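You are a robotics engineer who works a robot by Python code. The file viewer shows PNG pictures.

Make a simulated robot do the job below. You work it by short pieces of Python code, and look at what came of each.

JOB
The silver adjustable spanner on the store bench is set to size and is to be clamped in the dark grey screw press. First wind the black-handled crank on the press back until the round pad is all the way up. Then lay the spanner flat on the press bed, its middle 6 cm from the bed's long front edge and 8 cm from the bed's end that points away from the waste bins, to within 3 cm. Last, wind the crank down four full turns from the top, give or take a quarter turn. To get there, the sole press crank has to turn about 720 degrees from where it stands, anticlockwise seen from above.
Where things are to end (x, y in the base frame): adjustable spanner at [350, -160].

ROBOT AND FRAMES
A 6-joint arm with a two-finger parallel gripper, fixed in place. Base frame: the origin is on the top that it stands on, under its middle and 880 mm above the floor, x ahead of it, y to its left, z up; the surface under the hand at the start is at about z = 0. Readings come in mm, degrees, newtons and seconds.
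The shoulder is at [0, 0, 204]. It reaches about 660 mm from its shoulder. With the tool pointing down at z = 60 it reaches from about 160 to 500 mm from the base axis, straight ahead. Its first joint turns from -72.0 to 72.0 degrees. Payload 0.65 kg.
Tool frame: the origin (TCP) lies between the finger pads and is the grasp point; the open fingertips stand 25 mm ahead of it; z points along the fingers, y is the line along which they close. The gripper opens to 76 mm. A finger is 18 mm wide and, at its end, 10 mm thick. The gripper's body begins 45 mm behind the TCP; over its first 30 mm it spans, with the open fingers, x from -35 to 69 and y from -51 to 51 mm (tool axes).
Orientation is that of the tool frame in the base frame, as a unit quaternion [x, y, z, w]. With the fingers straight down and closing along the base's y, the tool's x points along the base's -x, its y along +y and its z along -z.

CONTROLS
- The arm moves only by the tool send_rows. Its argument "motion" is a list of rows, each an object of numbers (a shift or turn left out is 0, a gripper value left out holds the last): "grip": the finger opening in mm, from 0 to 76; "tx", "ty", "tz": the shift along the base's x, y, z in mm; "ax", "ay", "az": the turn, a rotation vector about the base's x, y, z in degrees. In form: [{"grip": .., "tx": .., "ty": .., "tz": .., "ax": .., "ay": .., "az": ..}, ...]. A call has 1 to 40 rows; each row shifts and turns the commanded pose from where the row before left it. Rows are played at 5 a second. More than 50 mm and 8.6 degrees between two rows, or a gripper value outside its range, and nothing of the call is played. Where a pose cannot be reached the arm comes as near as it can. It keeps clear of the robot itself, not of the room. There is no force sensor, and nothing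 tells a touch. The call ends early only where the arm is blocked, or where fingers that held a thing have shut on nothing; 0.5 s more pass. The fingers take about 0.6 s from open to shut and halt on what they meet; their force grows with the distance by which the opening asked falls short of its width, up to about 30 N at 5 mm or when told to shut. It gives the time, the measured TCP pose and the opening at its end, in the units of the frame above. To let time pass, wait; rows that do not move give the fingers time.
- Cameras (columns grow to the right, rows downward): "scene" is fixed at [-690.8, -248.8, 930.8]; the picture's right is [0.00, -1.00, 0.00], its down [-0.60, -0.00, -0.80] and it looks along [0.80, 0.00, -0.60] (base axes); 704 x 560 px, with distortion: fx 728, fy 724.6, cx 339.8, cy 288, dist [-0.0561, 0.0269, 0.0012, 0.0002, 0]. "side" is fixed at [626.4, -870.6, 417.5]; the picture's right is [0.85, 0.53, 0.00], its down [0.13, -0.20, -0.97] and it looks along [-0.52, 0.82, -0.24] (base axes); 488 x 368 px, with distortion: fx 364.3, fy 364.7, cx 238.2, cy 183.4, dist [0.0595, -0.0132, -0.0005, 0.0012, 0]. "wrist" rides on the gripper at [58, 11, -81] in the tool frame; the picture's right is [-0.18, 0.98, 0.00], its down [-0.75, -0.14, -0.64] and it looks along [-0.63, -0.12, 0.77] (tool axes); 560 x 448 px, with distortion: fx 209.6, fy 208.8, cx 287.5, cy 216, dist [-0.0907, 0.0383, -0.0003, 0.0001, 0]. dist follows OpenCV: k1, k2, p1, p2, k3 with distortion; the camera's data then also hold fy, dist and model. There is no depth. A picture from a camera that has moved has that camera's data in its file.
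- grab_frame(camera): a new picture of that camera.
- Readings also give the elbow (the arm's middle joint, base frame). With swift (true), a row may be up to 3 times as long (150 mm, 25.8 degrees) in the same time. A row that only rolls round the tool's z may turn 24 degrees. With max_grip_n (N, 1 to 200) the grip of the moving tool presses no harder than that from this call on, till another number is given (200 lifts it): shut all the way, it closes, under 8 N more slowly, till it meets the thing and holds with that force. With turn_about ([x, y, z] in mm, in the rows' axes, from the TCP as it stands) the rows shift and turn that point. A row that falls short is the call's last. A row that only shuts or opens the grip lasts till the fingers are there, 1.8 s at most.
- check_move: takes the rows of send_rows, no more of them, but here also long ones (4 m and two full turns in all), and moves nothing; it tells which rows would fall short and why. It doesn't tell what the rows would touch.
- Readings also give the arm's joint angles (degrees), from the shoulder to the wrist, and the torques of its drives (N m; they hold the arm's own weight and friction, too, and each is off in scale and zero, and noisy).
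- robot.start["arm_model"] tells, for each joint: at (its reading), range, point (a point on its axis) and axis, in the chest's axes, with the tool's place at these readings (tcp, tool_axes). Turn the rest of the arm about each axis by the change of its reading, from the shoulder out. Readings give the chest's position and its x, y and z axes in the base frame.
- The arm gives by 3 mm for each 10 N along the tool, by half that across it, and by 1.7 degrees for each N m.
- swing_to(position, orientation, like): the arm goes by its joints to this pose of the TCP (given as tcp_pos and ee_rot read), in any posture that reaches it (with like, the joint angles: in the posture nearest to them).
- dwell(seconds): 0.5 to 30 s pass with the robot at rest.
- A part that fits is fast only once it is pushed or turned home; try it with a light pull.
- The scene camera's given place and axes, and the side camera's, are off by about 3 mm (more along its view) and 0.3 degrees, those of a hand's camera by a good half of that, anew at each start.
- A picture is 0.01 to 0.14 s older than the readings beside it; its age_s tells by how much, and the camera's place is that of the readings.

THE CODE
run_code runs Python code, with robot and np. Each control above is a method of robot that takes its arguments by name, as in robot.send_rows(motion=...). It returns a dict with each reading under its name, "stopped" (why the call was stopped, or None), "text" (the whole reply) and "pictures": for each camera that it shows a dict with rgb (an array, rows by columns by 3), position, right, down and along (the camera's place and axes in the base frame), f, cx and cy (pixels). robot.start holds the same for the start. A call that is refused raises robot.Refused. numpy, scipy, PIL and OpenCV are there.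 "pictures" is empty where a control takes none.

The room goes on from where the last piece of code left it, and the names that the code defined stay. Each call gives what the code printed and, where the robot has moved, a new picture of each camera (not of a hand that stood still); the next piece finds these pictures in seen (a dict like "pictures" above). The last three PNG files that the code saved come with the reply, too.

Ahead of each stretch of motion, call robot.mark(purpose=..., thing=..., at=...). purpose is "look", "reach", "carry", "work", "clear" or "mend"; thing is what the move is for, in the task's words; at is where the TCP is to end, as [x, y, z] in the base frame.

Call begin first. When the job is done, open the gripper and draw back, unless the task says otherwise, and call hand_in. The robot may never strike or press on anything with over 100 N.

Request:
begin()

```text
The code runs in /workdir/runs/start0.
time: 0.0
tcp_pos: [141.5, -214.3, 389.3]
ee_rot: [0.0, 1.0, 0.0, -0.001]
finger_gap: 76.1
joint angles: [56.2, 7.9, 0.0, 40.0, 0.0, 90.0, -56.2]
joint torques: [-0.07, -3.55, 0.16, -3.06, -0.02, 0.01, 0.02]
elbow: [12.1, -24.0, 400.6]
chest position: [0.1, 1.1, 204.0]
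chest axes: [[1.0, -0.0002, 0.0], [0.0002, 1.0, 0.0], [0.0, 0.0, 1.0]]
at 0 s; pictures: scene, wrist, side
```

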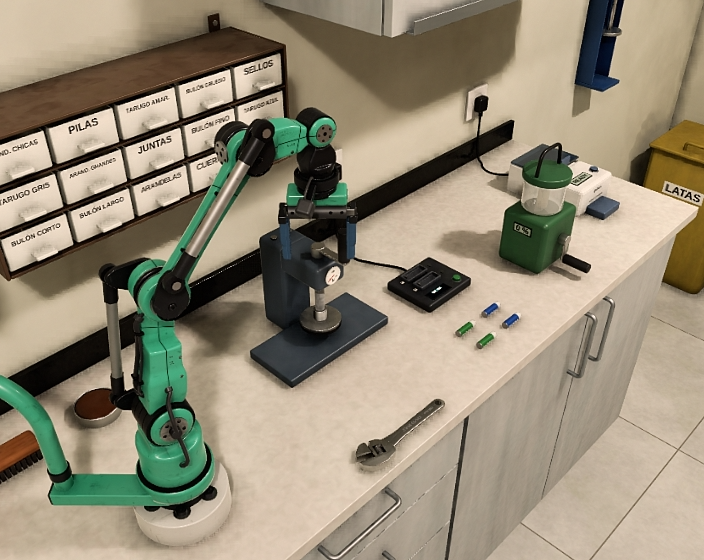

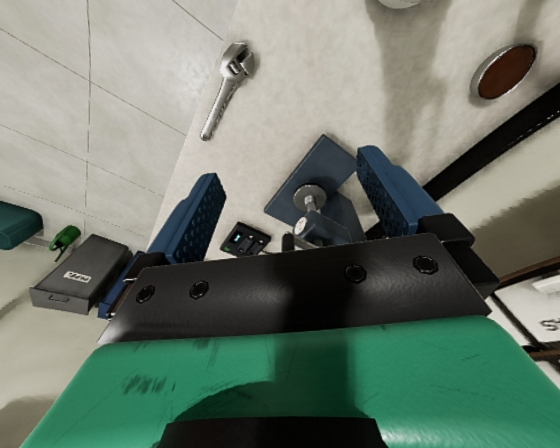

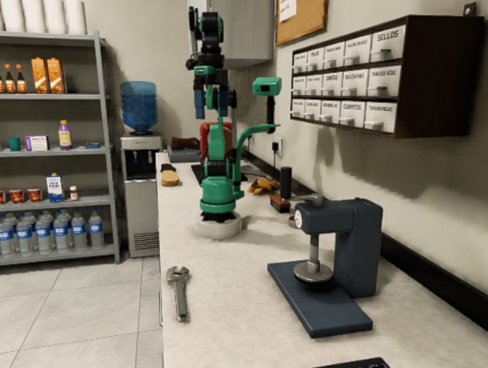

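```python
import cv2, json
from PIL import Image
S=robot.start
print(S.keys())
print(S['text'])
print(S['arm_model'])
for k,p in S['pictures'].items():
    print(k,{a:(b if a!='rgb' else b.shape) for a,b in p.items()})
def crop(p,box,s,name):
    im=Image.fromarray(p['rgb']).crop(box); im=im.resize((im.width*s,im.height*s),Image.BICUBIC); im.save(name)
P0=S['pictures']
crop(P0['scene'],(230,190,410,400),5,'a.png')
crop(P0['side'],(250,150,400,350),6,'b.png')
crop(P0['wrist'],(180,20,400,270),4,'c.png')
```

```text
dict_keys(['stopped', 'text', 'time', 'tcp_pos', 'ee_rot', 'finger_gap', 'joint angles', 'joint torques', 'elbow', 'chest position', 'chest axes', 'pictures', 'arm_model'])
time: 0.0
tcp_pos: [141.5, -214.3, 389.3]
ee_rot: [0.0, 1.0, 0.0, -0.001]
finger_gap: 76.1
joint angles: [56.2, 7.9, 0.0, 40.0, 0.0, 90.0, -56.2]
joint torques: [-0.07, -3.55, 0.16, -3.06, -0.02, 0.01, 0.02]
elbow: [12.1, -24.0, 400.6]
chest position: [0.1, 1.1, 204.0]
chest axes: [[1.0, -0.0002, 0.0], [0.0002, 1.0, 0.0], [0.0, 0.0, 1.0]]
{'at': [56.22, 7.91, 0.0, 39.96, 0.0, 89.99, -56.21], 'range': [[-69.0, 69.0], [-52.0, 84.0], [0.0, 0.0], [28.0, 167.0], [-164.0, 164.0], [-115.0, 115.0], [-172.0, 172.0]], 'point': [[0.0, 0.0, -104.0], [0.0, 0.0, 0.0], [4.6, -6.9, 59.4], [15.3, -22.9, 198.1], [86.7, -129.6, 351.4], [142.3, -212.8, 351.4], [142.4, -212.8, 292.4]], 'axis': [[0.0, 0.0, -1.0], [0.0, 0.0, 0.0], [0.0, 0.0, 0.0], [0.0, 0.0, 0.0], [0.5561, -0.8311, 0.0], [0.8311, 0.5561, 0.0], [0.0001, -0.0002, -1.0]], 'slides': [False, False, False, False, False, False, False], 'tcp': [142.4, -212.8, 185.4], 'tool_axes': [[-1.0, 0.0002, -0.0001], [0.0001, 1.0, -0.0002], [0.0001, -0.0002, -1.0]]}
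scene {'position': array([-690.8, -248.8,  930.8]), 'right': array([ 5.e-04, -1.e+00,  0.e+00]), 'down': array([-6.009e-01, -3.000e-04, -7.993e-01]), 'along': array([ 7.993e-01,  4.000e-04, -6.009e-01]), 'f': 728.0, 'cx': 339.8, 'cy': 288.0, 'fy': 724.6, 'dist': array([-0.0561,  0.0269,  0.0012,  0.0002,  0.    ]), 'model': 'radial', 'age_s': 0.101, 'rgb': (560, 704, 3)}
wrist {'position': array([  84.2, -201.7,  469.5]), 'right': array([ 1.867e-01,  9.824e-01, -3.000e-04]), 'down': array([ 0.7531, -0.1429,  0.6422]), 'along': array([ 0.6309, -0.1201, -0.7665]), 'f': 209.6, 'cx': 287.5, 'cy': 216.0, 'fy': 208.8, 'dist': array([-0.0907,  0.0383, -0.0003,  0.0001,  0.    ]), 'model': 'radial', 'age_s': 0.042, 'rgb': (448, 560, 3)}
side {'position': array([ 626.4, -870.6,  417.5]), 'right': array([0.8465, 0.5323, 0.    ]), 'down': array([ 0.1276, -0.2029, -0.9709]), 'along': array([-0.5168,  0.8219, -0.2397]), 'f': 364.3, 'cx': 238.2, 'cy': 183.4, 'fy': 364.7, 'dist': array([ 0.0595, -0.0132, -0.0005,  0.0012,  0.    ]), 'model': 'radial', 'age_s': 0.053, 'rgb': (368, 488, 3)}
at 0 s; pictures: a.png, b.png, c.png
```

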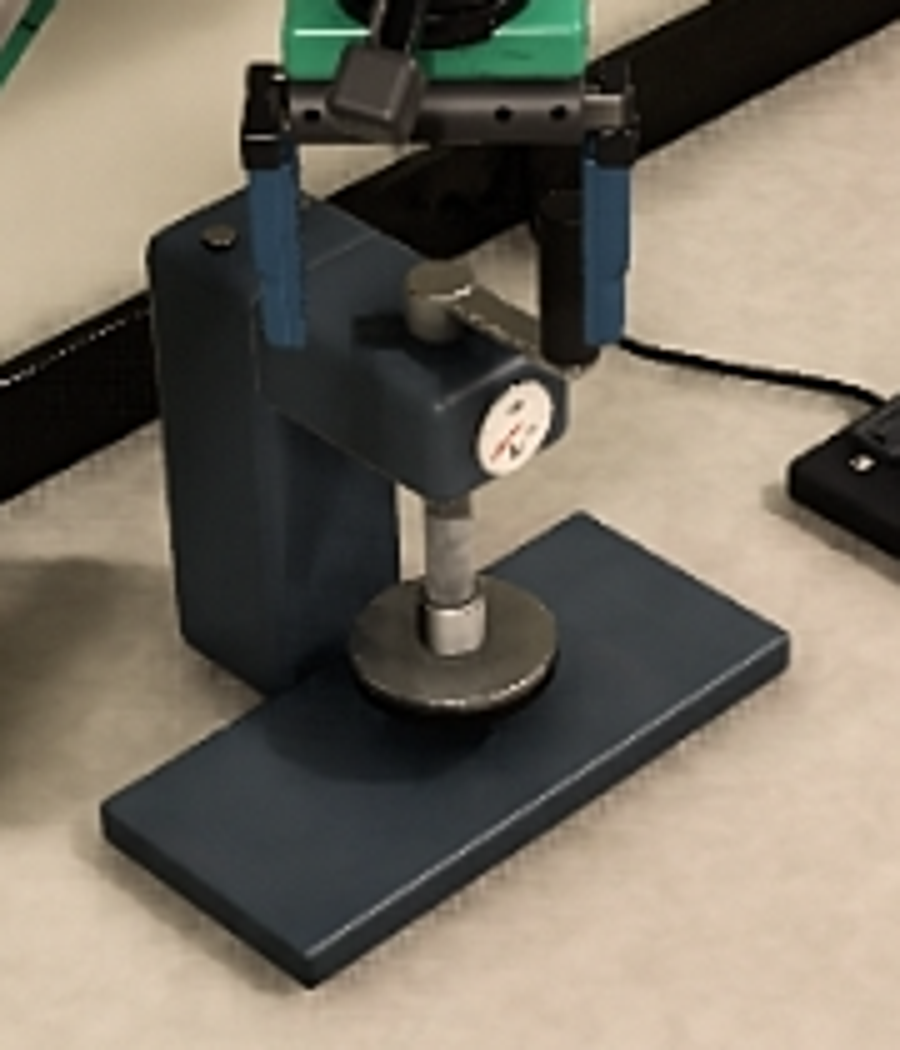

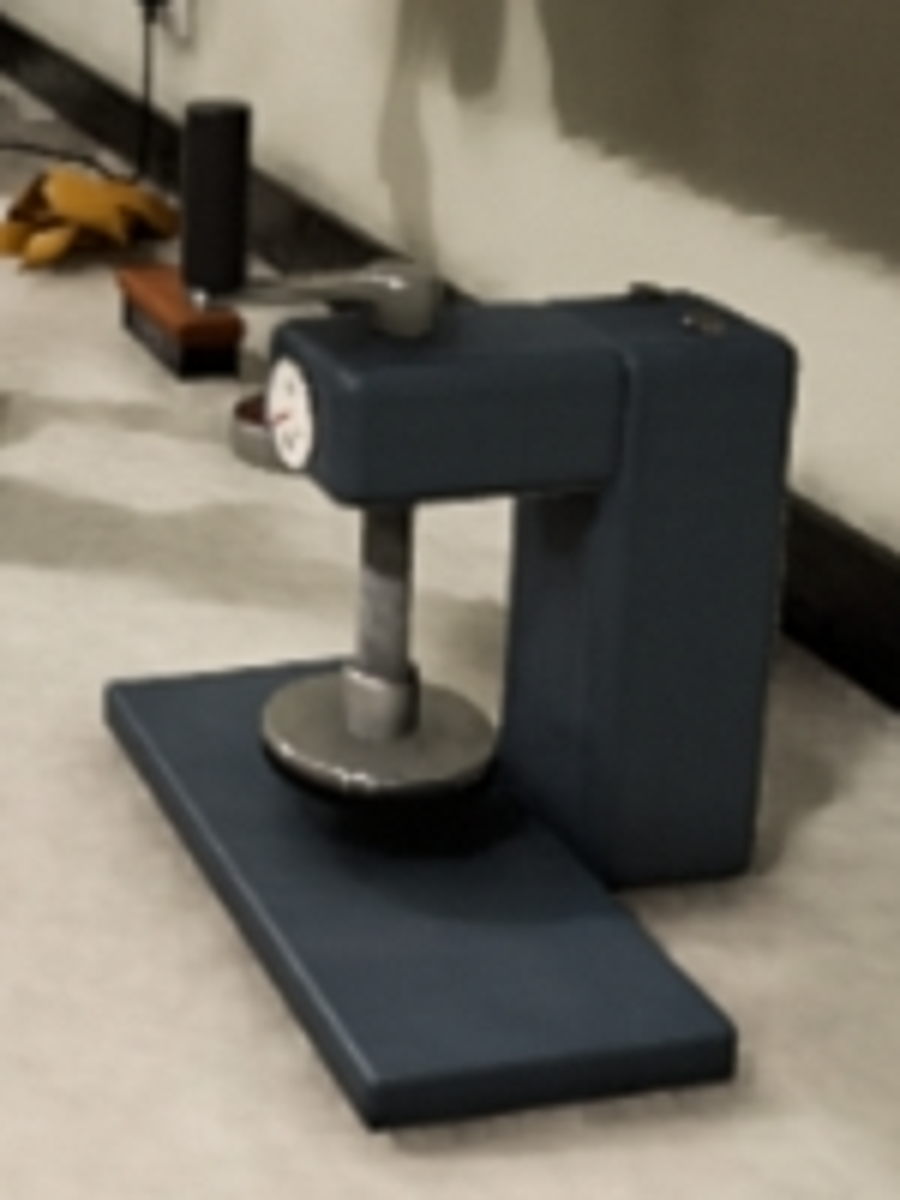

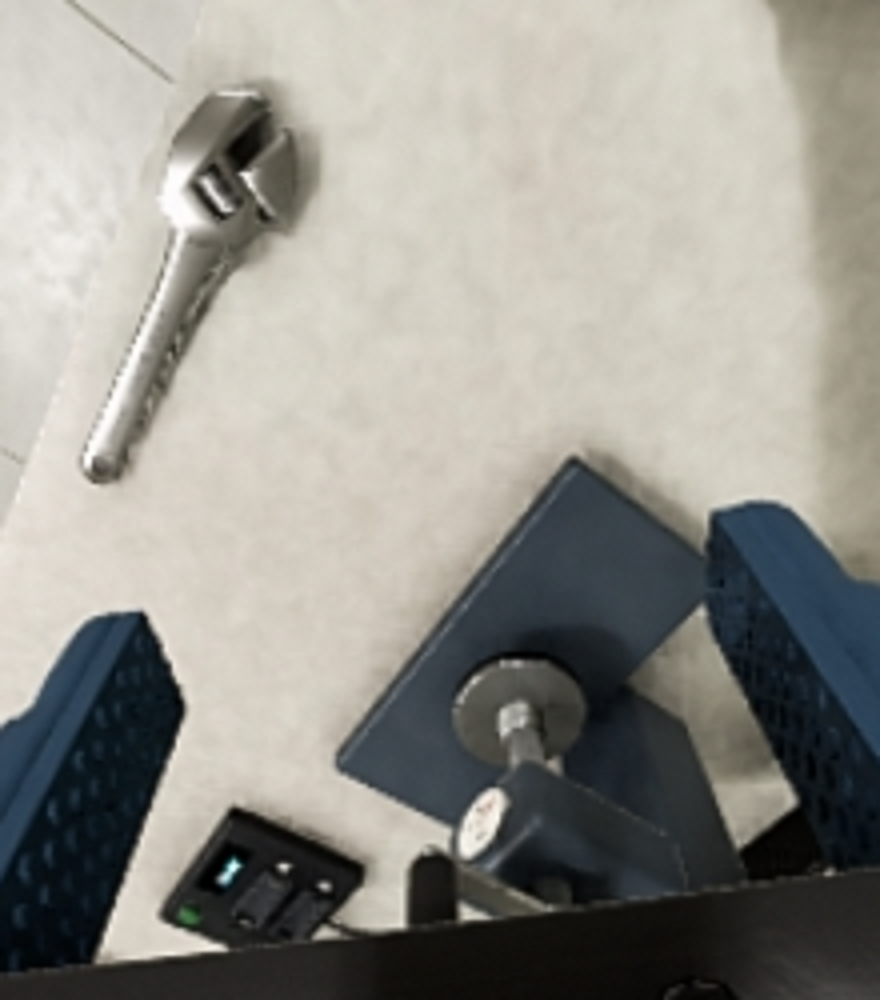

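```python
def KD(p): return np.array([[p['f'],0,p['cx']],[0,p.get('fy',p['f']),p['cy']],[0,0,1.]]),np.array(p['dist'],float)
def ray(p,uv):
    K,D=KD(p)
    x=cv2.undistortPointsIter(np.array([[uv]],float),K,D,None,None,(3,100,1e-9))[0,0] if hasattr(cv2,'undistortPointsIter') else cv2.undistortPoints(np.array([[uv]],float),K,D)[0,0]
    d=x[0]*p['right']+x[1]*p['down']+p['along']
    return np.array(p['position'],float),d/np.linalg.norm(d)
def proj(p,X):
    K,D=KD(p)
    X=np.atleast_2d(X).astype(float)-p['position']
    c=np.stack([X@p['right'],X@p['down'],X@p['along']],1)
    return cv2.projectPoints(c,np.zeros(3),np.zeros(3),K,D)[0][:,0]
def onz(p,uv,z):
    o,d=ray(p,uv); return o+d*(z-o[2])/d[2]
def tri(*obs):
    A=np.zeros((3,3));b=np.zeros(3)
    for p,uv in obs:
        o,d=ray(p,uv);M=np.eye(3)-np.outer(d,d);A+=M;b+=M@o
    X=np.linalg.solve(A,b)
    return X.round(1),[ (proj(p,X)[0]-uv).round(1) for p,uv in obs]
np.set_printoptions(suppress=True,precision=2)
a=lambda x,y:(P0['scene'],(230+x/5-.5,190+y/5-.5))
b=lambda x,y:(P0['side'],(250+x/6-.5,150+y/6-.5))
c=lambda x,y:(P0['wrist'],(180+x/4-.5,20+y/4-.5))
print('hub top',tri(a(440,280),b(403,272)))
print('handle top',tri(a(567,205),b(218,107)))
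print('handle bot',tri(a(571,355),b(215,290)))
print('dial',tri(a(515,428),b(291,413),c(481,823)))
print('pad top',tri(a(455,645),b(381,728),c(519,713)))
print('bed FL',tri(a(310,957),b(108,688),c(574,460)))
print('bed FR',tri(a(790,636),b(372,1090),c(338,763)))
print('bed BR',tri(a(581,512),b(733,1030)))
print('bed BL',onz(*a(102,808),14))
print('bed FL bottom',tri(a(310,988),b(108,720)))
print('bed FR bottom',tri(a(790,665),b(372,1130)))
crop(P0['scene'],(340,385,460,480),8,'a.png')
crop(P0['side'],(150,255,210,335),10,'b.png')
```

```text
hub top (array([ 387. , -206.9,  220.5]), [array([-1.1, -2.4]), array([-1.6,  1.8])])
handle top (array([ 341.3, -252.2,  279.4]), [array([-0.8, -1.8]), array([-1.1,  1.3])])
handle bot (array([ 341.6, -253. ,  219. ]), [array([-1.2, -2.3]), array([-1.6,  1.7])])
dial (array([ 358.8, -231. ,  173.5]), [array([-2.4, -1.3]), array([-2.2,  2. ]), array([-0.5,  1.5])])
pad top (array([ 383.2, -205.8,   55. ]), [array([-3. , -1.9]), array([-3.3,  2.5]), array([-0.3,  1.6])])
bed FL (array([ 251.4, -155.9,   15.8]), [array([-3.3, -1.1]), array([-3. ,  1.4]), array([-0.3,  2.4])])
bed FR (array([ 432.9, -336.6,   14.3]), [array([-3.3, -0. ]), array([-3.4,  2.2]), array([-0.6,  2. ])])
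bed BR (array([ 515.8, -257.6,   19.3]), [array([-1.4, -2.2]), array([-2.2,  2.2])])
bed BL [330.33 -79.26  14.  ]
bed FL bottom (array([ 254.5, -156.9,    2. ]), [array([-2.3, -3. ]), array([-2.2,  1.9])])
bed FR bottom (array([ 435.5, -339.7,    3.7]), [array([-2. , -2.5]), array([-2.9,  2.5])])
at 0 s; pictures: a.png, b.png
```

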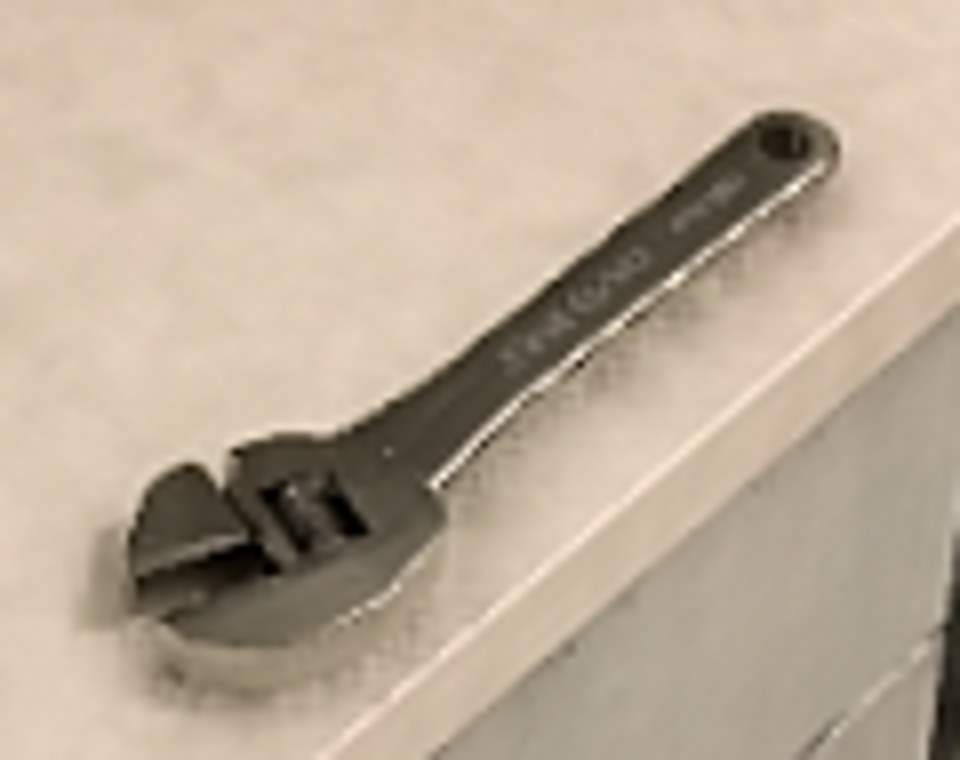

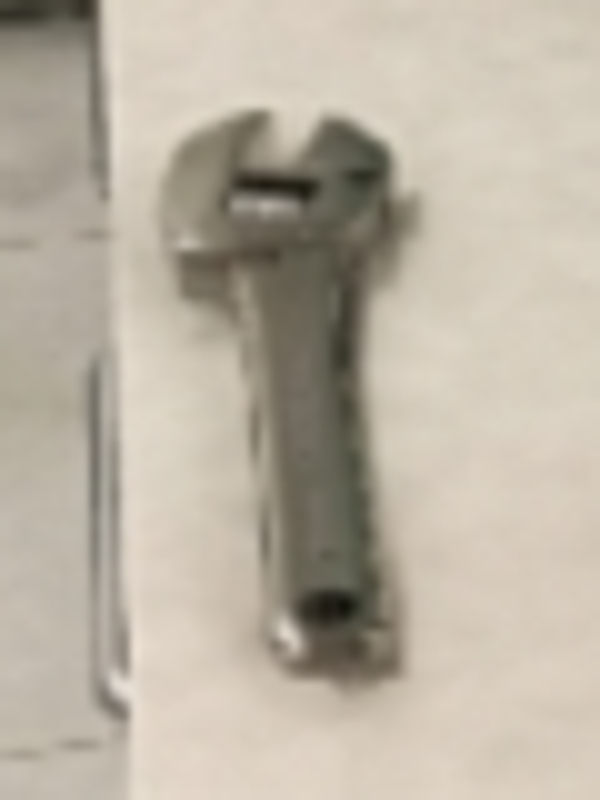

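```python
from scipy.spatial.transform import Rotation as Rot, Slerp
R0=Rot.from_quat([0,1,0,0])
def ori(az,tilt): return Rot.from_euler('z',az,degrees=True)*Rot.from_euler('y',-tilt,degrees=True)*R0
cur=dict(p=np.array(S['tcp_pos'],float),R=Rot.from_quat(S['ee_rot']))
def rows_of(poses,start=None):
    p,R=(cur['p'],cur['R']) if start is None else start
    out=[]
    for q in poses:
        d=np.array(q[0],float)-p; rv=(q[1]*R.inv()).as_rotvec(degrees=True)
        r=dict(tx=d[0],ty=d[1],tz=d[2],ax=rv[0],ay=rv[1],az=rv[2])
        if len(q)>2 and q[2] is not None: r['grip']=q[2]
        out.append({k:round(float(v),3) for k,v in r.items()}); p,R=np.array(q[0],float),q[1]
    return out
C=np.array([386,-206.5]);
for tilt in (0,20,25,30,35,45):
    Rr=ori(-28,tilt)
    poses=[([C[0]+65*np.cos(t),C[1]+65*np.sin(t),260],Rr) for t in np.radians(np.arange(225,225+361,15))]
    r=robot.check_move(motion=rows_of(poses)); print(tilt,r['text'][:600]);print()
```

```text
0 would fall short: row 2, 3, 4, 5, 6, 7, 8, 9, 10, 11, 12, 13, 14 (row 2: the arm is stretched; short by 7.0 mm and 0.0 degrees; another posture of the arm reaches the last pose)

20 would fall short: row 7, 8, 9 (row 7: the arm is stretched; short by 7.0 mm and 0.0 degrees; another posture of the arm reaches the last pose)

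25 every row is in reach

30 every row is in reach

35 every row is in reach

45 every row is in reach
at 0 s; pictures: scene, wrist, side
```

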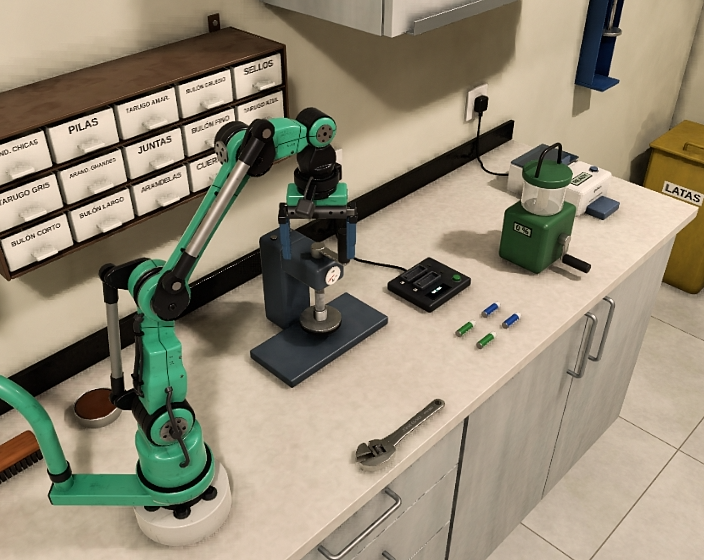

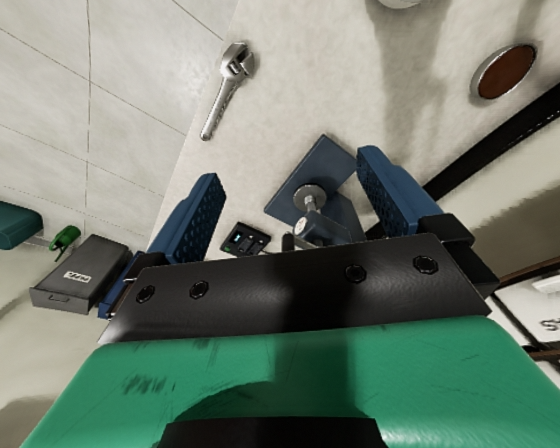

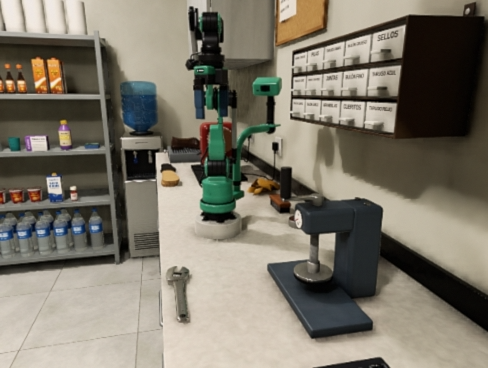

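```python
def avg(cam,n=6):
    ps=[robot.grab_frame(camera=cam)['pictures'][cam] for i in range(n)]
    p=dict(ps[-1]); p['rgb']=np.mean([q['rgb'].astype(float) for q in ps],0).round().astype(np.uint8); return p
A0={k:avg(k) for k in ('scene','side','wrist')}
def cropg(p,box,s,name,g=1.0,pts=None):
    im=(255*(p['rgb']/255.)**g).astype(np.uint8)
    im=Image.fromarray(im).crop(box); im=np.array(im.resize((im.width*s,im.height*s),Image.BICUBIC))
    if pts is not None:
        for u,v in proj(p,pts):
            cv2.circle(im,(int(round((u+.5-box[0])*s)),int(round((v+.5-box[1])*s))),1,(255,0,0),-1)
    Image.fromarray(im).save(name)
cropg(A0['scene'],(270,195,370,300),10,'a.png',.6)
cropg(A0['side'],(180,60,250,130),12,'b.png',.6)
cropg(A0['side'],(265,155,355,245),11,'c.png',.6)
```

```text
at 0 s; pictures: a.png, b.png, c.png
```

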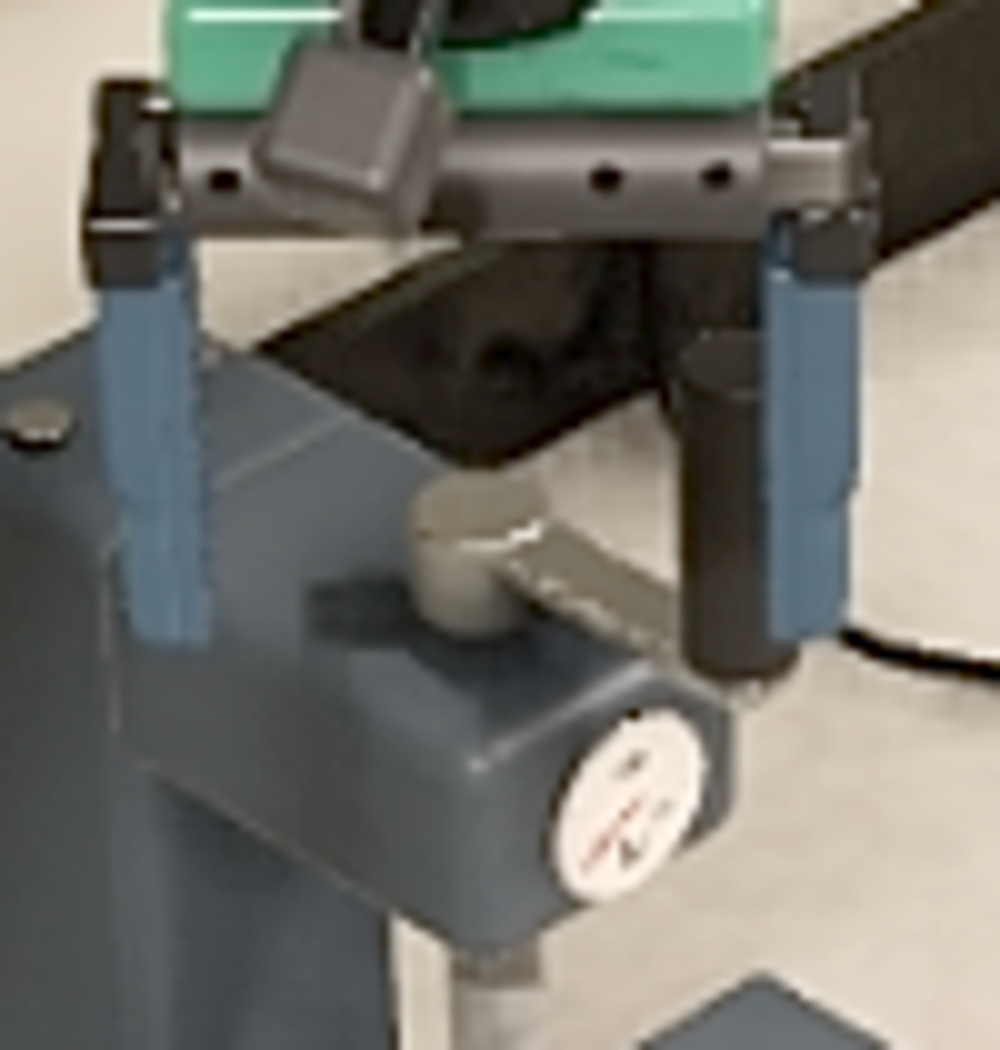

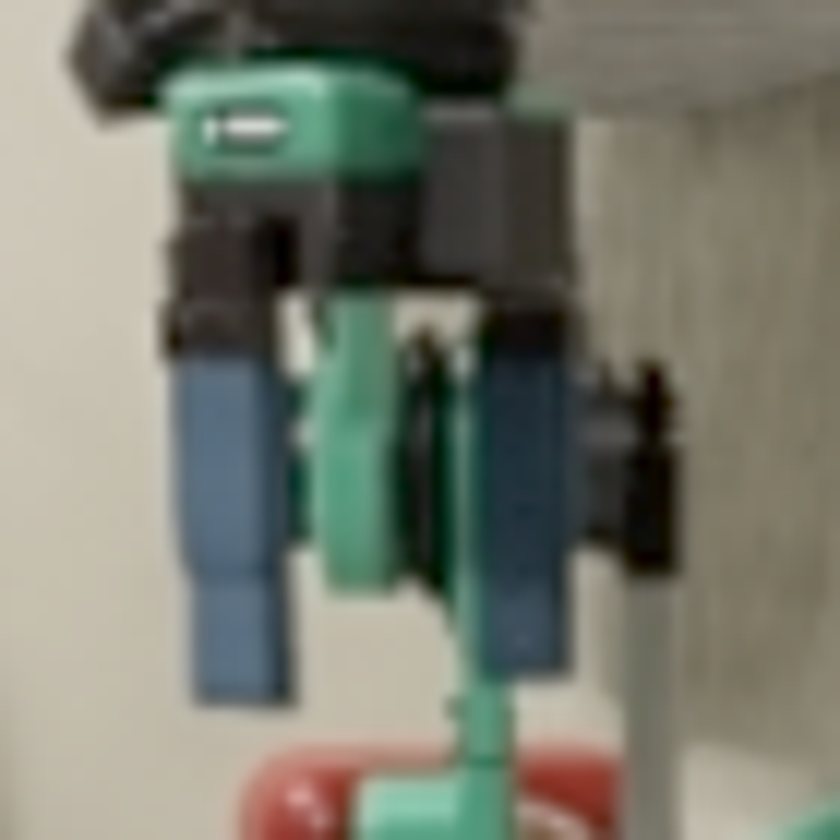

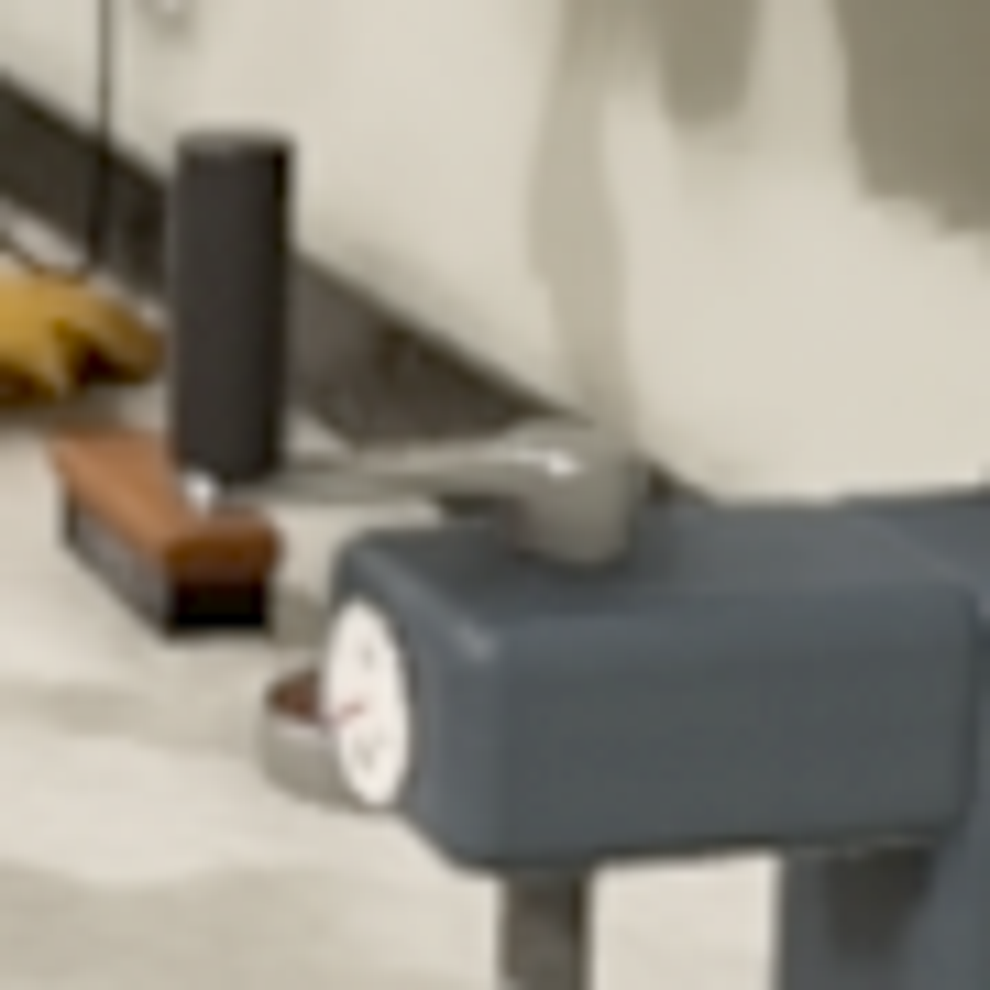

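```python
def tips(p,R,g): return np.array([p+R.apply([x,s*(g/2+t),25]) for x in(-9,9) for s in(-1,1) for t in (0,10)])
T=tips(cur['p'],cur['R'],76)
cropg(A0['scene'],(270,195,370,300),10,'a.png',.6,T)
cropg(A0['side'],(180,60,250,130),12,'b.png',.6,T)
cropg(A0['wrist'],(180,120,400,270),5,'c.png',.6,T)
print((proj(A0['scene'],T)+.5-[270,195])*10)
print((proj(A0['side'],T)+.5-[180,60])*12)
print((proj(A0['wrist'],T)+.5-[180,120])*5)
```

```text
[[731.18 558.18]
 [803.03 558.21]
 [185.24 558.19]
 [113.46 558.22]
 [731.52 630.98]
 [804.42 631.01]
 [177.67 630.97]
 [104.85 630.99]]
[[283.13 717.33]
 [247.8  720.68]
 [528.6  693.88]
 [558.17 691.04]
 [202.08 713.2 ]
 [166.29 716.45]
 [450.95 690.41]
 [480.95 687.64]]
[[238.2  398.28]
 [163.71 410.73]
 [864.29 298.18]
 [951.58 284.85]
 [181.14 271.65]
 [100.89 287.06]
 [864.37 151.27]
 [960.34 135.83]]
at 0 s; pictures: a.png, b.png, c.png
```

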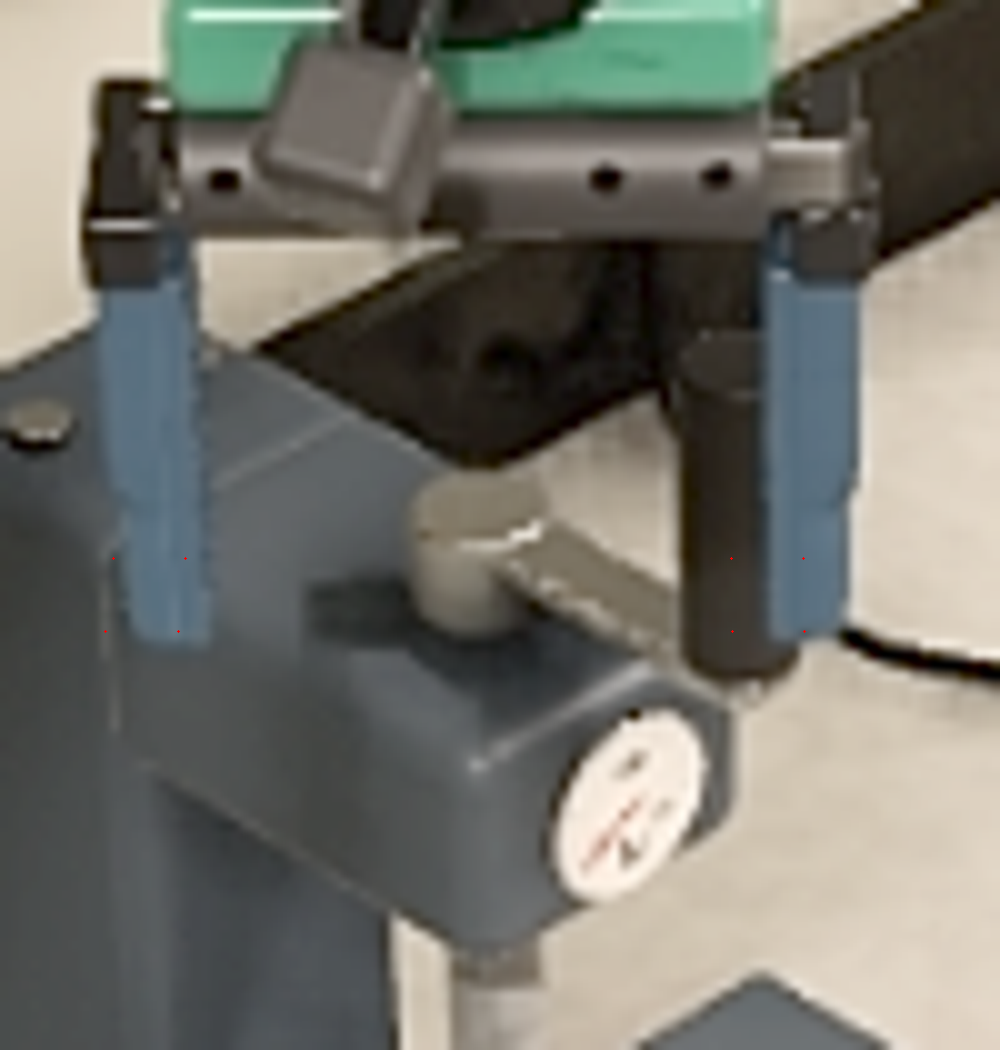

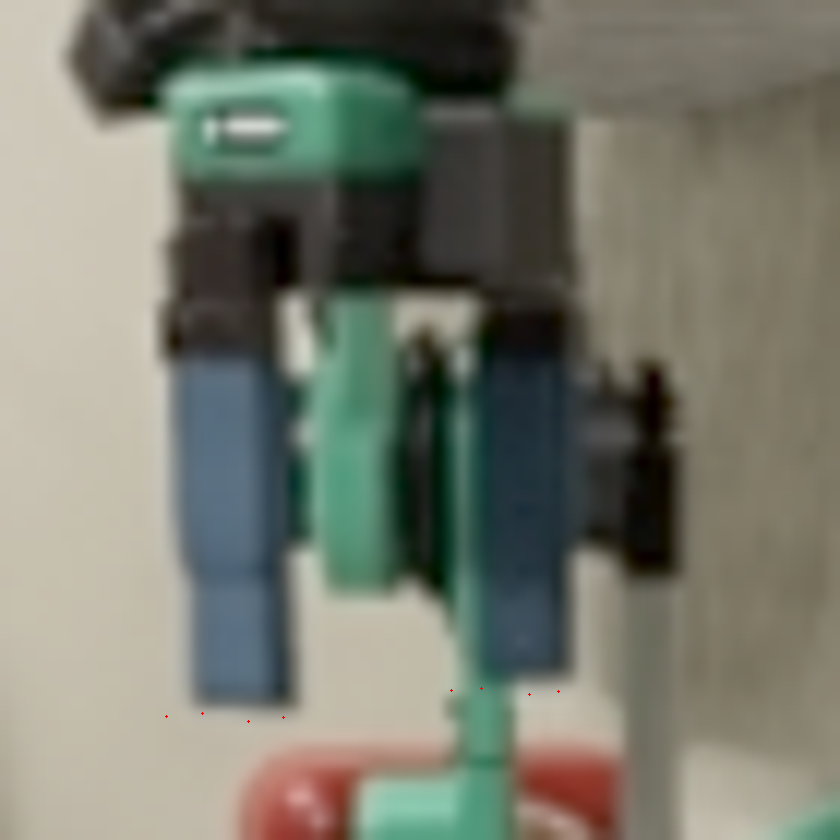

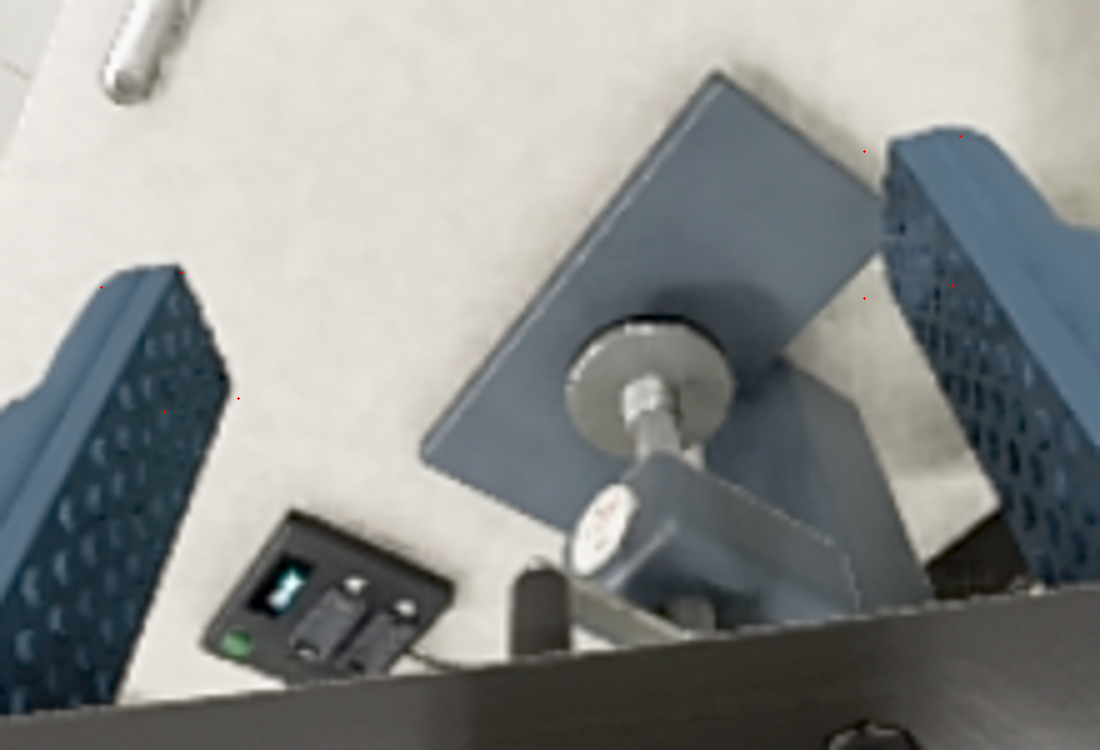

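```python
from scipy.optimize import least_squares
for k in A0: A0[k]['name']=k; P0[k]['name']=k
CAMS=['scene','side','wrist']
def corr(p,d):
    M=np.stack([p['right'],p['down'],p['along']],1); M2=M@Rot.from_rotvec(d[3:],degrees=True).as_matrix()
    q=dict(p); q['position']=p['position']+M@d[:3]; q['right'],q['down'],q['along']=M2.T; return q
def px(p,box,s): return lambda x,y:(p,(box[0]+x/s-.5,box[1]+y/s-.5))
a2=px(A0['scene'],(270,195),10); b2=px(A0['side'],(180,60),12); b3=px(A0['side'],(265,155),11); c2=px(A0['wrist'],(180,120),5)
a4=px(P0['scene'],(340,385),8); b4=px(P0['side'],(150,255),10)
OBS={'hubtop':[a2(478,506),b3(570,440)],
'htop':[a2(738,363),b3(234,143)],
'hbot':[a2(741,648),b3(227,468),c2(541,590)],
'dial':[a2(631,805),b3(368,702),c2(604,530)],
'pad':[a(455,645),b(381,728),c2(650,392)],
'FL':[a(308,959),b(106,685),c2(718,75)],
'FR':[a(791,636),b(372,1090),c2(421,455)],
'BR':[a(581,510),b(736,1030)],
'hole':[a4(783,142),b4(328,605),c(104,466)],
'worm':[a4(313,512),b4(272,195),c(218,192)]}
FIX=[(cur['p']+cur['R'].apply([9,0,25]),a2(489,640)),(cur['p']+cur['R'].apply([0,0,25]),b2(383,690)),
(cur['p']+cur['R'].apply([9,-39,25]),c2(178,265)),(cur['p']+cur['R'].apply([9,39,25]),c2(890,142))]
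def BA(extra=None):
    names=list(OBS); X0=np.concatenate([np.zeros(18)]+[tri(*OBS[n])[0] for n in names])
    def f(x):
        D={k:x[6*i:6*i+6] for i,k in enumerate(CAMS)}; X=dict(zip(names,x[18:].reshape(-1,3))); r=[]
        for k in CAMS: r+=list(D[k]/(np.array([2.5,2.5,4,.25,.25,.25])*(.55 if k=='wrist' else 1)))
        for n in names:
            for p,uv in OBS[n]: r+=list((proj(corr(p,D[p['name']]),X[n])[0]-uv)/.6)
        for Y,(p,uv) in FIX: r+=list((proj(corr(p,D[p['name']]),Y)[0]-uv)/(1.2 if p['name']=='wrist' else .6))
        r+=list((X['hubtop']-X['pad'])[:2]/.3)+list((X['htop']-X['hbot'])[:2]/.3)+[(X['FL'][2]-X['FR'][2])/.5,(X['FL'][2]-X['BR'][2])/.5,(X['FL'][2]-15)/2]
        return np.array(r)
    s=least_squares(f,X0); x=s.x
    print('cost',s.cost,len(s.fun)-len(x))
    return {k:x[6*i:6*i+6] for i,k in enumerate(CAMS)},dict(zip(names,x[18:].reshape(-1,3)))
DC,X=BA()
print(DC)
for n in X: print(n,X[n])
print(np.linalg.norm((X['hubtop']-X['htop'])[:2]))
```

```text
cost 13.401655425545261 39
{'scene': array([-0.71, -0.94,  1.17, -0.01, -0.24,  0.33]), 'side': array([-1.52,  0.36, -1.13, -0.2 , -0.23,  0.44]), 'wrist': array([-0.98,  0.39,  1.05, -0.18,  0.07, -0.02])}
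hubtop [ 383.05 -203.69  219.66]
htop [ 338.35 -249.58  277.65]
hbot [ 338.36 -249.63  219.65]
dial [ 357.71 -229.48  172.95]
pad [ 383.   -203.75   53.3 ]
FL [ 249.81 -154.46   14.73]
FR [ 432.55 -336.38   14.47]
BR [ 514.63 -253.34   14.92]
hole [ 204.59 -411.15    6.95]
worm [  95.09 -304.04   13.24]
64.06763440331473
at 0 s; pictures: none, as the robot has not moved
```

```python
LOG=[]
def fixp(pics):
    out={}
    for k,p in pics.items():
        p=dict(p);p['name']=k; out[k]=corr(p,DC[k])
    return out
def play(poses,**kw):
    r=robot.send_rows(motion=rows_of(poses),**kw)
    if r['stopped'] is None and 'short' not in r['text']:
        cur['p'],cur['R']=np.array(poses[-1][0],float),poses[-1][1]
    else:
        cur['p'],cur['R']=np.array(r['tcp_pos'],float),Rot.from_quat(r['ee_rot'])
    LOG.append(r); print(r['text'],'\naim',np.array(poses[-1][0]),'err',np.array(r['tcp_pos'])-poses[-1][0],'rot err',(Rot.from_quat(r['ee_rot'])*poses[-1][1].inv()).as_rotvec(degrees=True))
    return r
def ease(n): 
    t=np.arange(1,n+1)/n; return t*t*(3-2*t)
def line(p1,R1,n,g0=None,g1=None,via=()):
    from math import comb
    pts=[cur['p']]+[np.array(v,float) for v in via]+[np.array(p1,float)]; m=len(pts)-1
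    sl=Slerp([0,1],Rot.concatenate([cur['R'],R1]))
    return [(sum(comb(m,i)*s**i*(1-s)**(m-i)*pts[i] for i in range(m+1)),sl(min(s,1)),None if g1 is None else g0+(g1-g0)*s) for s in ease(n)]
RC=ori(-28,30)
H=np.array([338.4,-249.6,258])
pre=H-RC.apply([0,0,60])
robot.mark(purpose='reach',thing='black-handled crank',at=H.tolist())
r=play(line(pre,RC,10,76,50,via=[H-RC.apply([0,0,130])]))
```

```text
time: 2.4
tcp_pos: [313.2, -234.0, 309.7]
ee_rot: [0.233, 0.937, -0.064, 0.252]
finger_gap: 49.9
joint angles: [38.9, 4.3, 0.0, 75.5, 6.2, 60.5, -12.7]
joint torques: [-0.13, -4.57, 0.04, -4.8, -0.01, -0.27, 0.04]
elbow: [13.0, -8.1, 401.7]
joints allow a turn about the tool's z of: [180.0, -160.0]
chest position: [0.1, 1.1, 204.0]
chest axes: [[1.0, 0.0, 0.0], [0.0, 1.0, 0.0], [0.0, 0.0, 1.0]] 
aim [ 311.91 -235.52  309.96] err [ 1.29  1.52 -0.26] rot err [-0.19 -0.06  0.03]
at 2 s; pictures: scene, wrist, side
```

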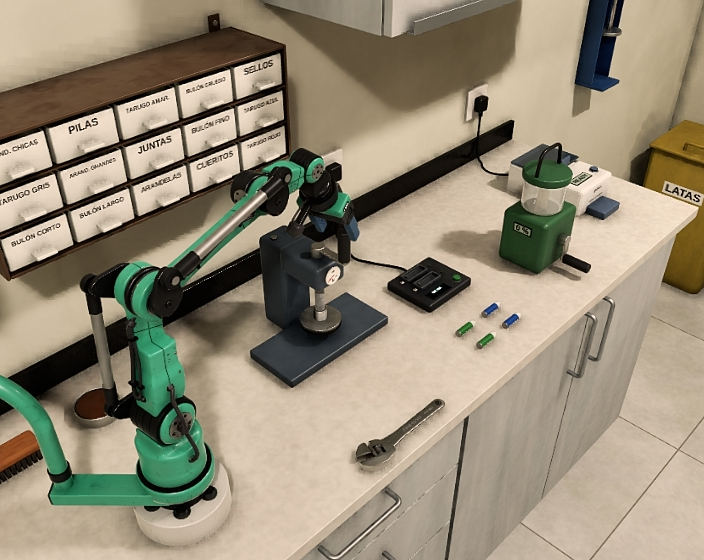

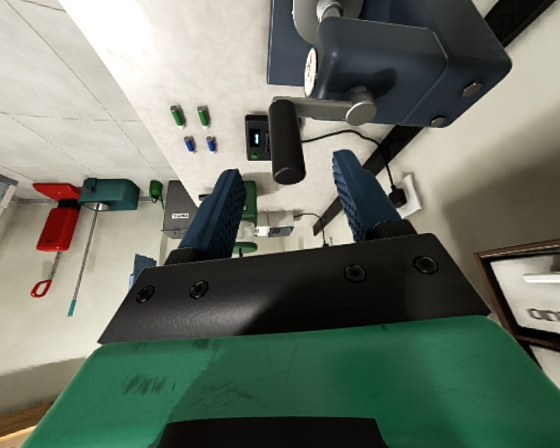

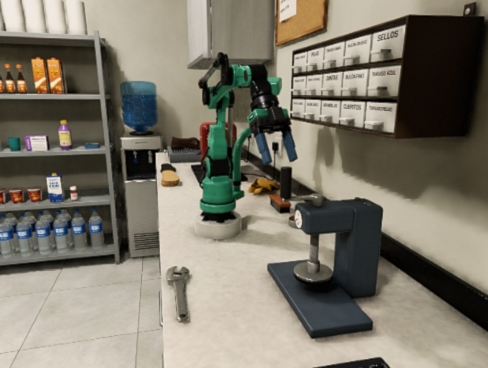

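```python
A1={k:avg(k,4) for k in CAMS}
for k in A1:A1[k]['name']=k
F1=fixp(A1)
def circ(c,r,n=24): return np.array([[c[0]+r*np.cos(t),c[1]+r*np.sin(t),c[2]] for t in np.linspace(0,2*np.pi,n,endpoint=False)]+[list(c)])
pm=np.array(r['tcp_pos']);Rm=Rot.from_quat(r['ee_rot'])
M=np.vstack([circ(X['hubtop'],12),circ(X['htop'],10),circ(X['hbot'],10),X['dial'],X['FR'],tips(pm,Rm,50)])
cropg(F1['wrist'],(230,40,390,200),7,'a.png',.6,M)
cropg(F1['side'],(245,120,335,240),9,'b.png',.6,M)
cropg(F1['scene'],(280,190,380,300),9,'c.png',.6,M)
```

```text
at 2 s; pictures: a.png, b.png, c.png
```

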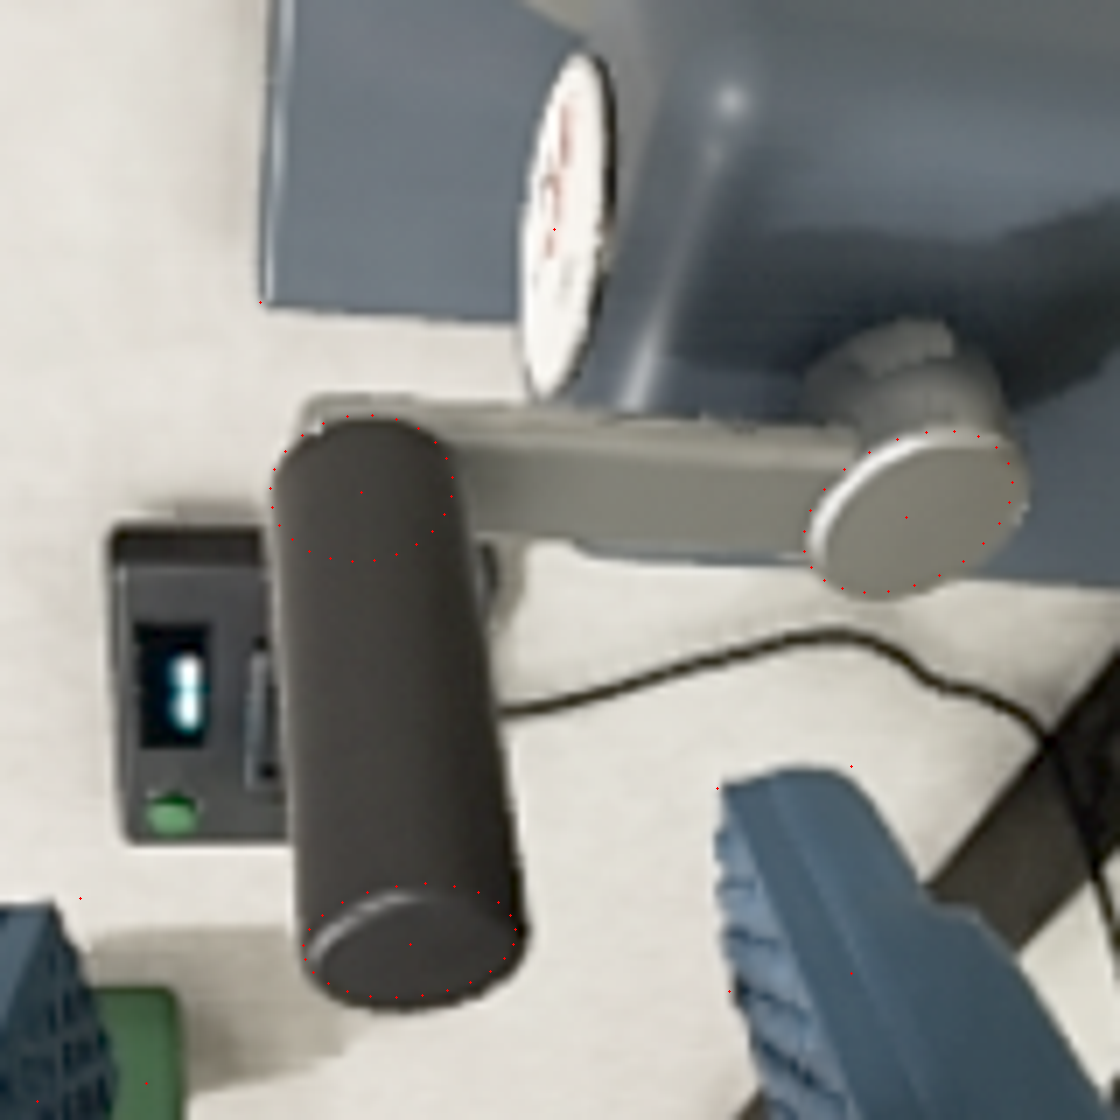

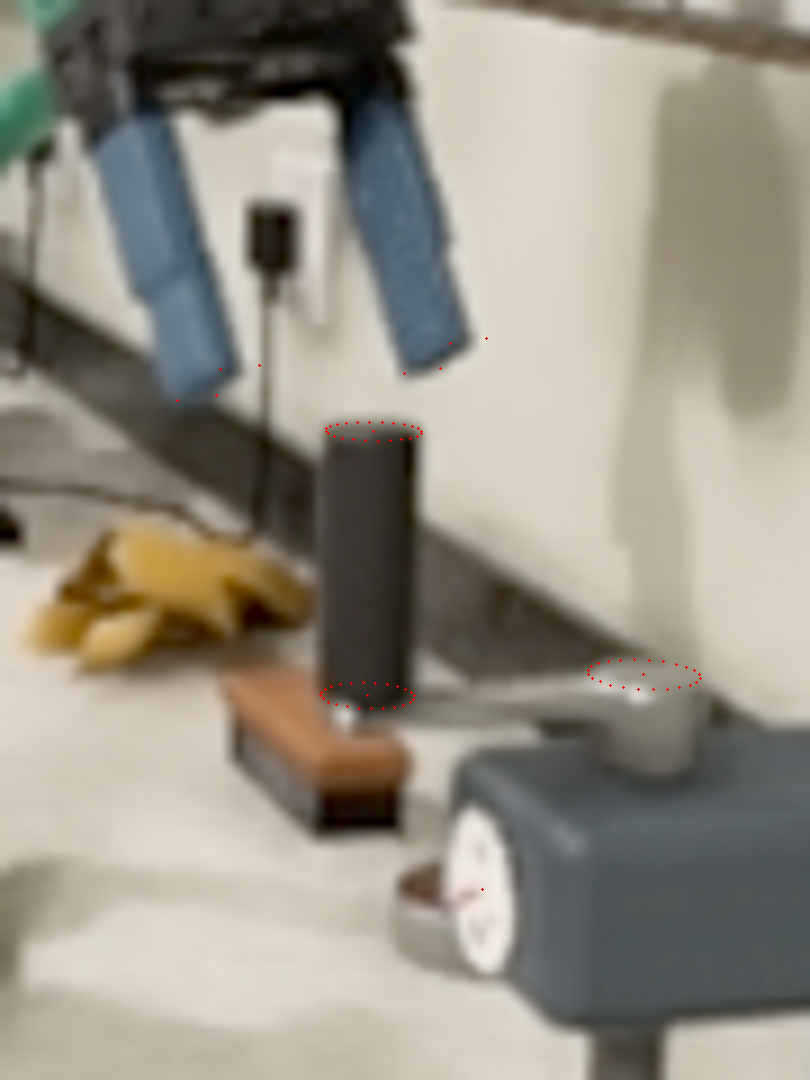

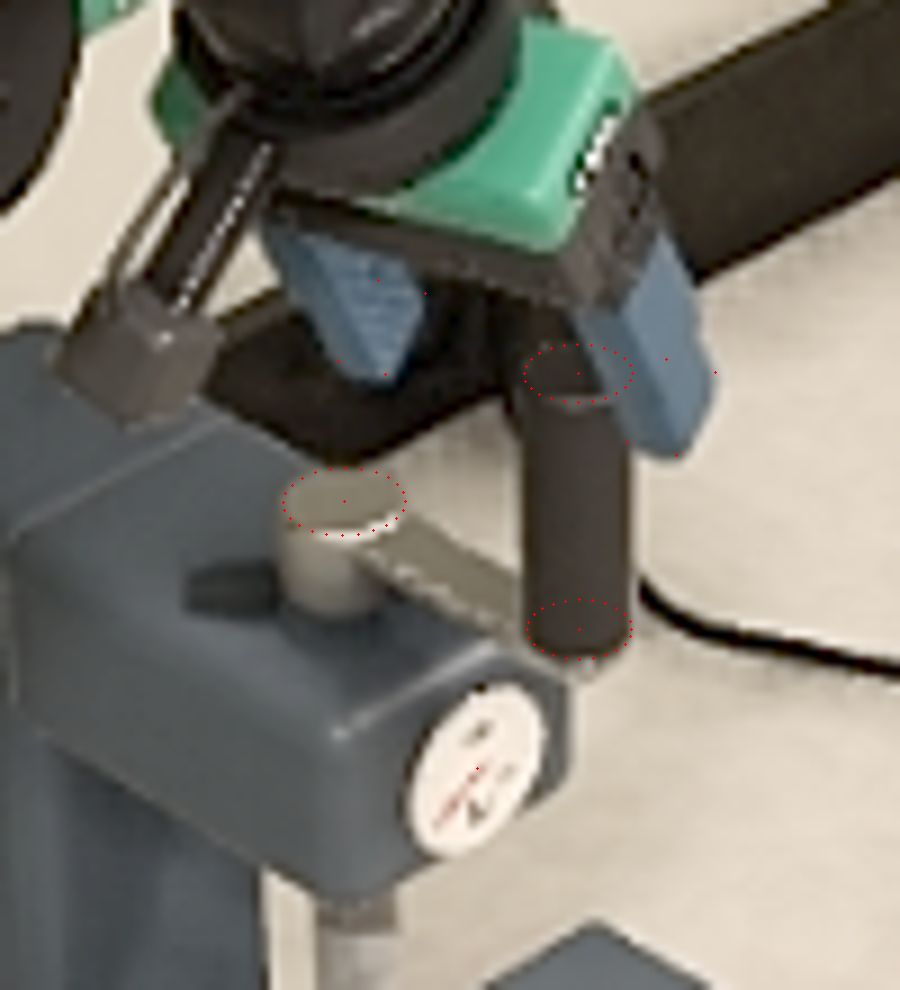

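```python
w=px(A1['wrist'],(230,40),7); b5=px(A1['side'],(245,120),9)
OBS['hubtop'].append(w(917,519)); OBS['htop'].append(w(416,950)); OBS['hbot'].append(w(365,494)); OBS['dial'].append(w(562,228)); OBS['FR'].append(w(264,304))
off=np.array([1.0,1.4,0])
FIX[0]=(FIX[0][0]+off,FIX[0][1]); FIX[1]=(FIX[1][0]+off,FIX[1][1])
FIX+= [(pm+Rm.apply([9,-26,25]),w(53,904)),(pm+Rm.apply([9,26,25]),w(724,782))]
DC,X=BA(); print(DC)
for n in X: print(n,X[n])
print(np.linalg.norm((X['hubtop']-X['htop'])[:2]))
F1=fixp(A1)
print(onz(F1['wrist'],w(917,519)[1],219.5),onz(F1['wrist'],w(365,494)[1],219.5),onz(F1['wrist'],w(416,950)[1],278))
for Y,(p,uv) in FIX: print(p['name'],proj(corr(p,DC[p['name']]),Y)[0]-uv)
```

```text
cost 18.110159020488666 53
{'scene': array([-1.5 , -1.03,  0.45,  0.02, -0.24,  0.31]), 'side': array([-0.98,  0.03, -1.59, -0.2 , -0.18,  0.43]), 'wrist': array([-0.67,  0.21,  1.19, -0.24,  0.13, -0.03])}
hubtop [ 384.15 -202.54  220.04]
htop [ 339.16 -248.94  278.2 ]
hbot [ 339.15 -249.    219.88]
dial [ 358.69 -228.48  173.02]
pad [ 384.09 -202.64   53.25]
FL [ 250.61 -153.57   14.81]
FR [ 433.88 -335.65   14.58]
BR [ 515.84 -252.43   15.  ]
hole [ 205.41 -410.42    6.99]
worm [  95.82 -303.29   13.27]
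64.6249258235605
[ 384.91 -202.54  219.5 ] [ 339.43 -249.33  219.5 ] [ 339.53 -249.18  278.  ]
scene [-0.44 -0.23]
side [0.86 0.09]
wrist [-1.11 -0.14]
wrist [-1.62 -0.44]
wrist [ 1.31 -0.57]
wrist [0.22 0.53]
at 2 s; pictures: none, as the robot has not moved
```

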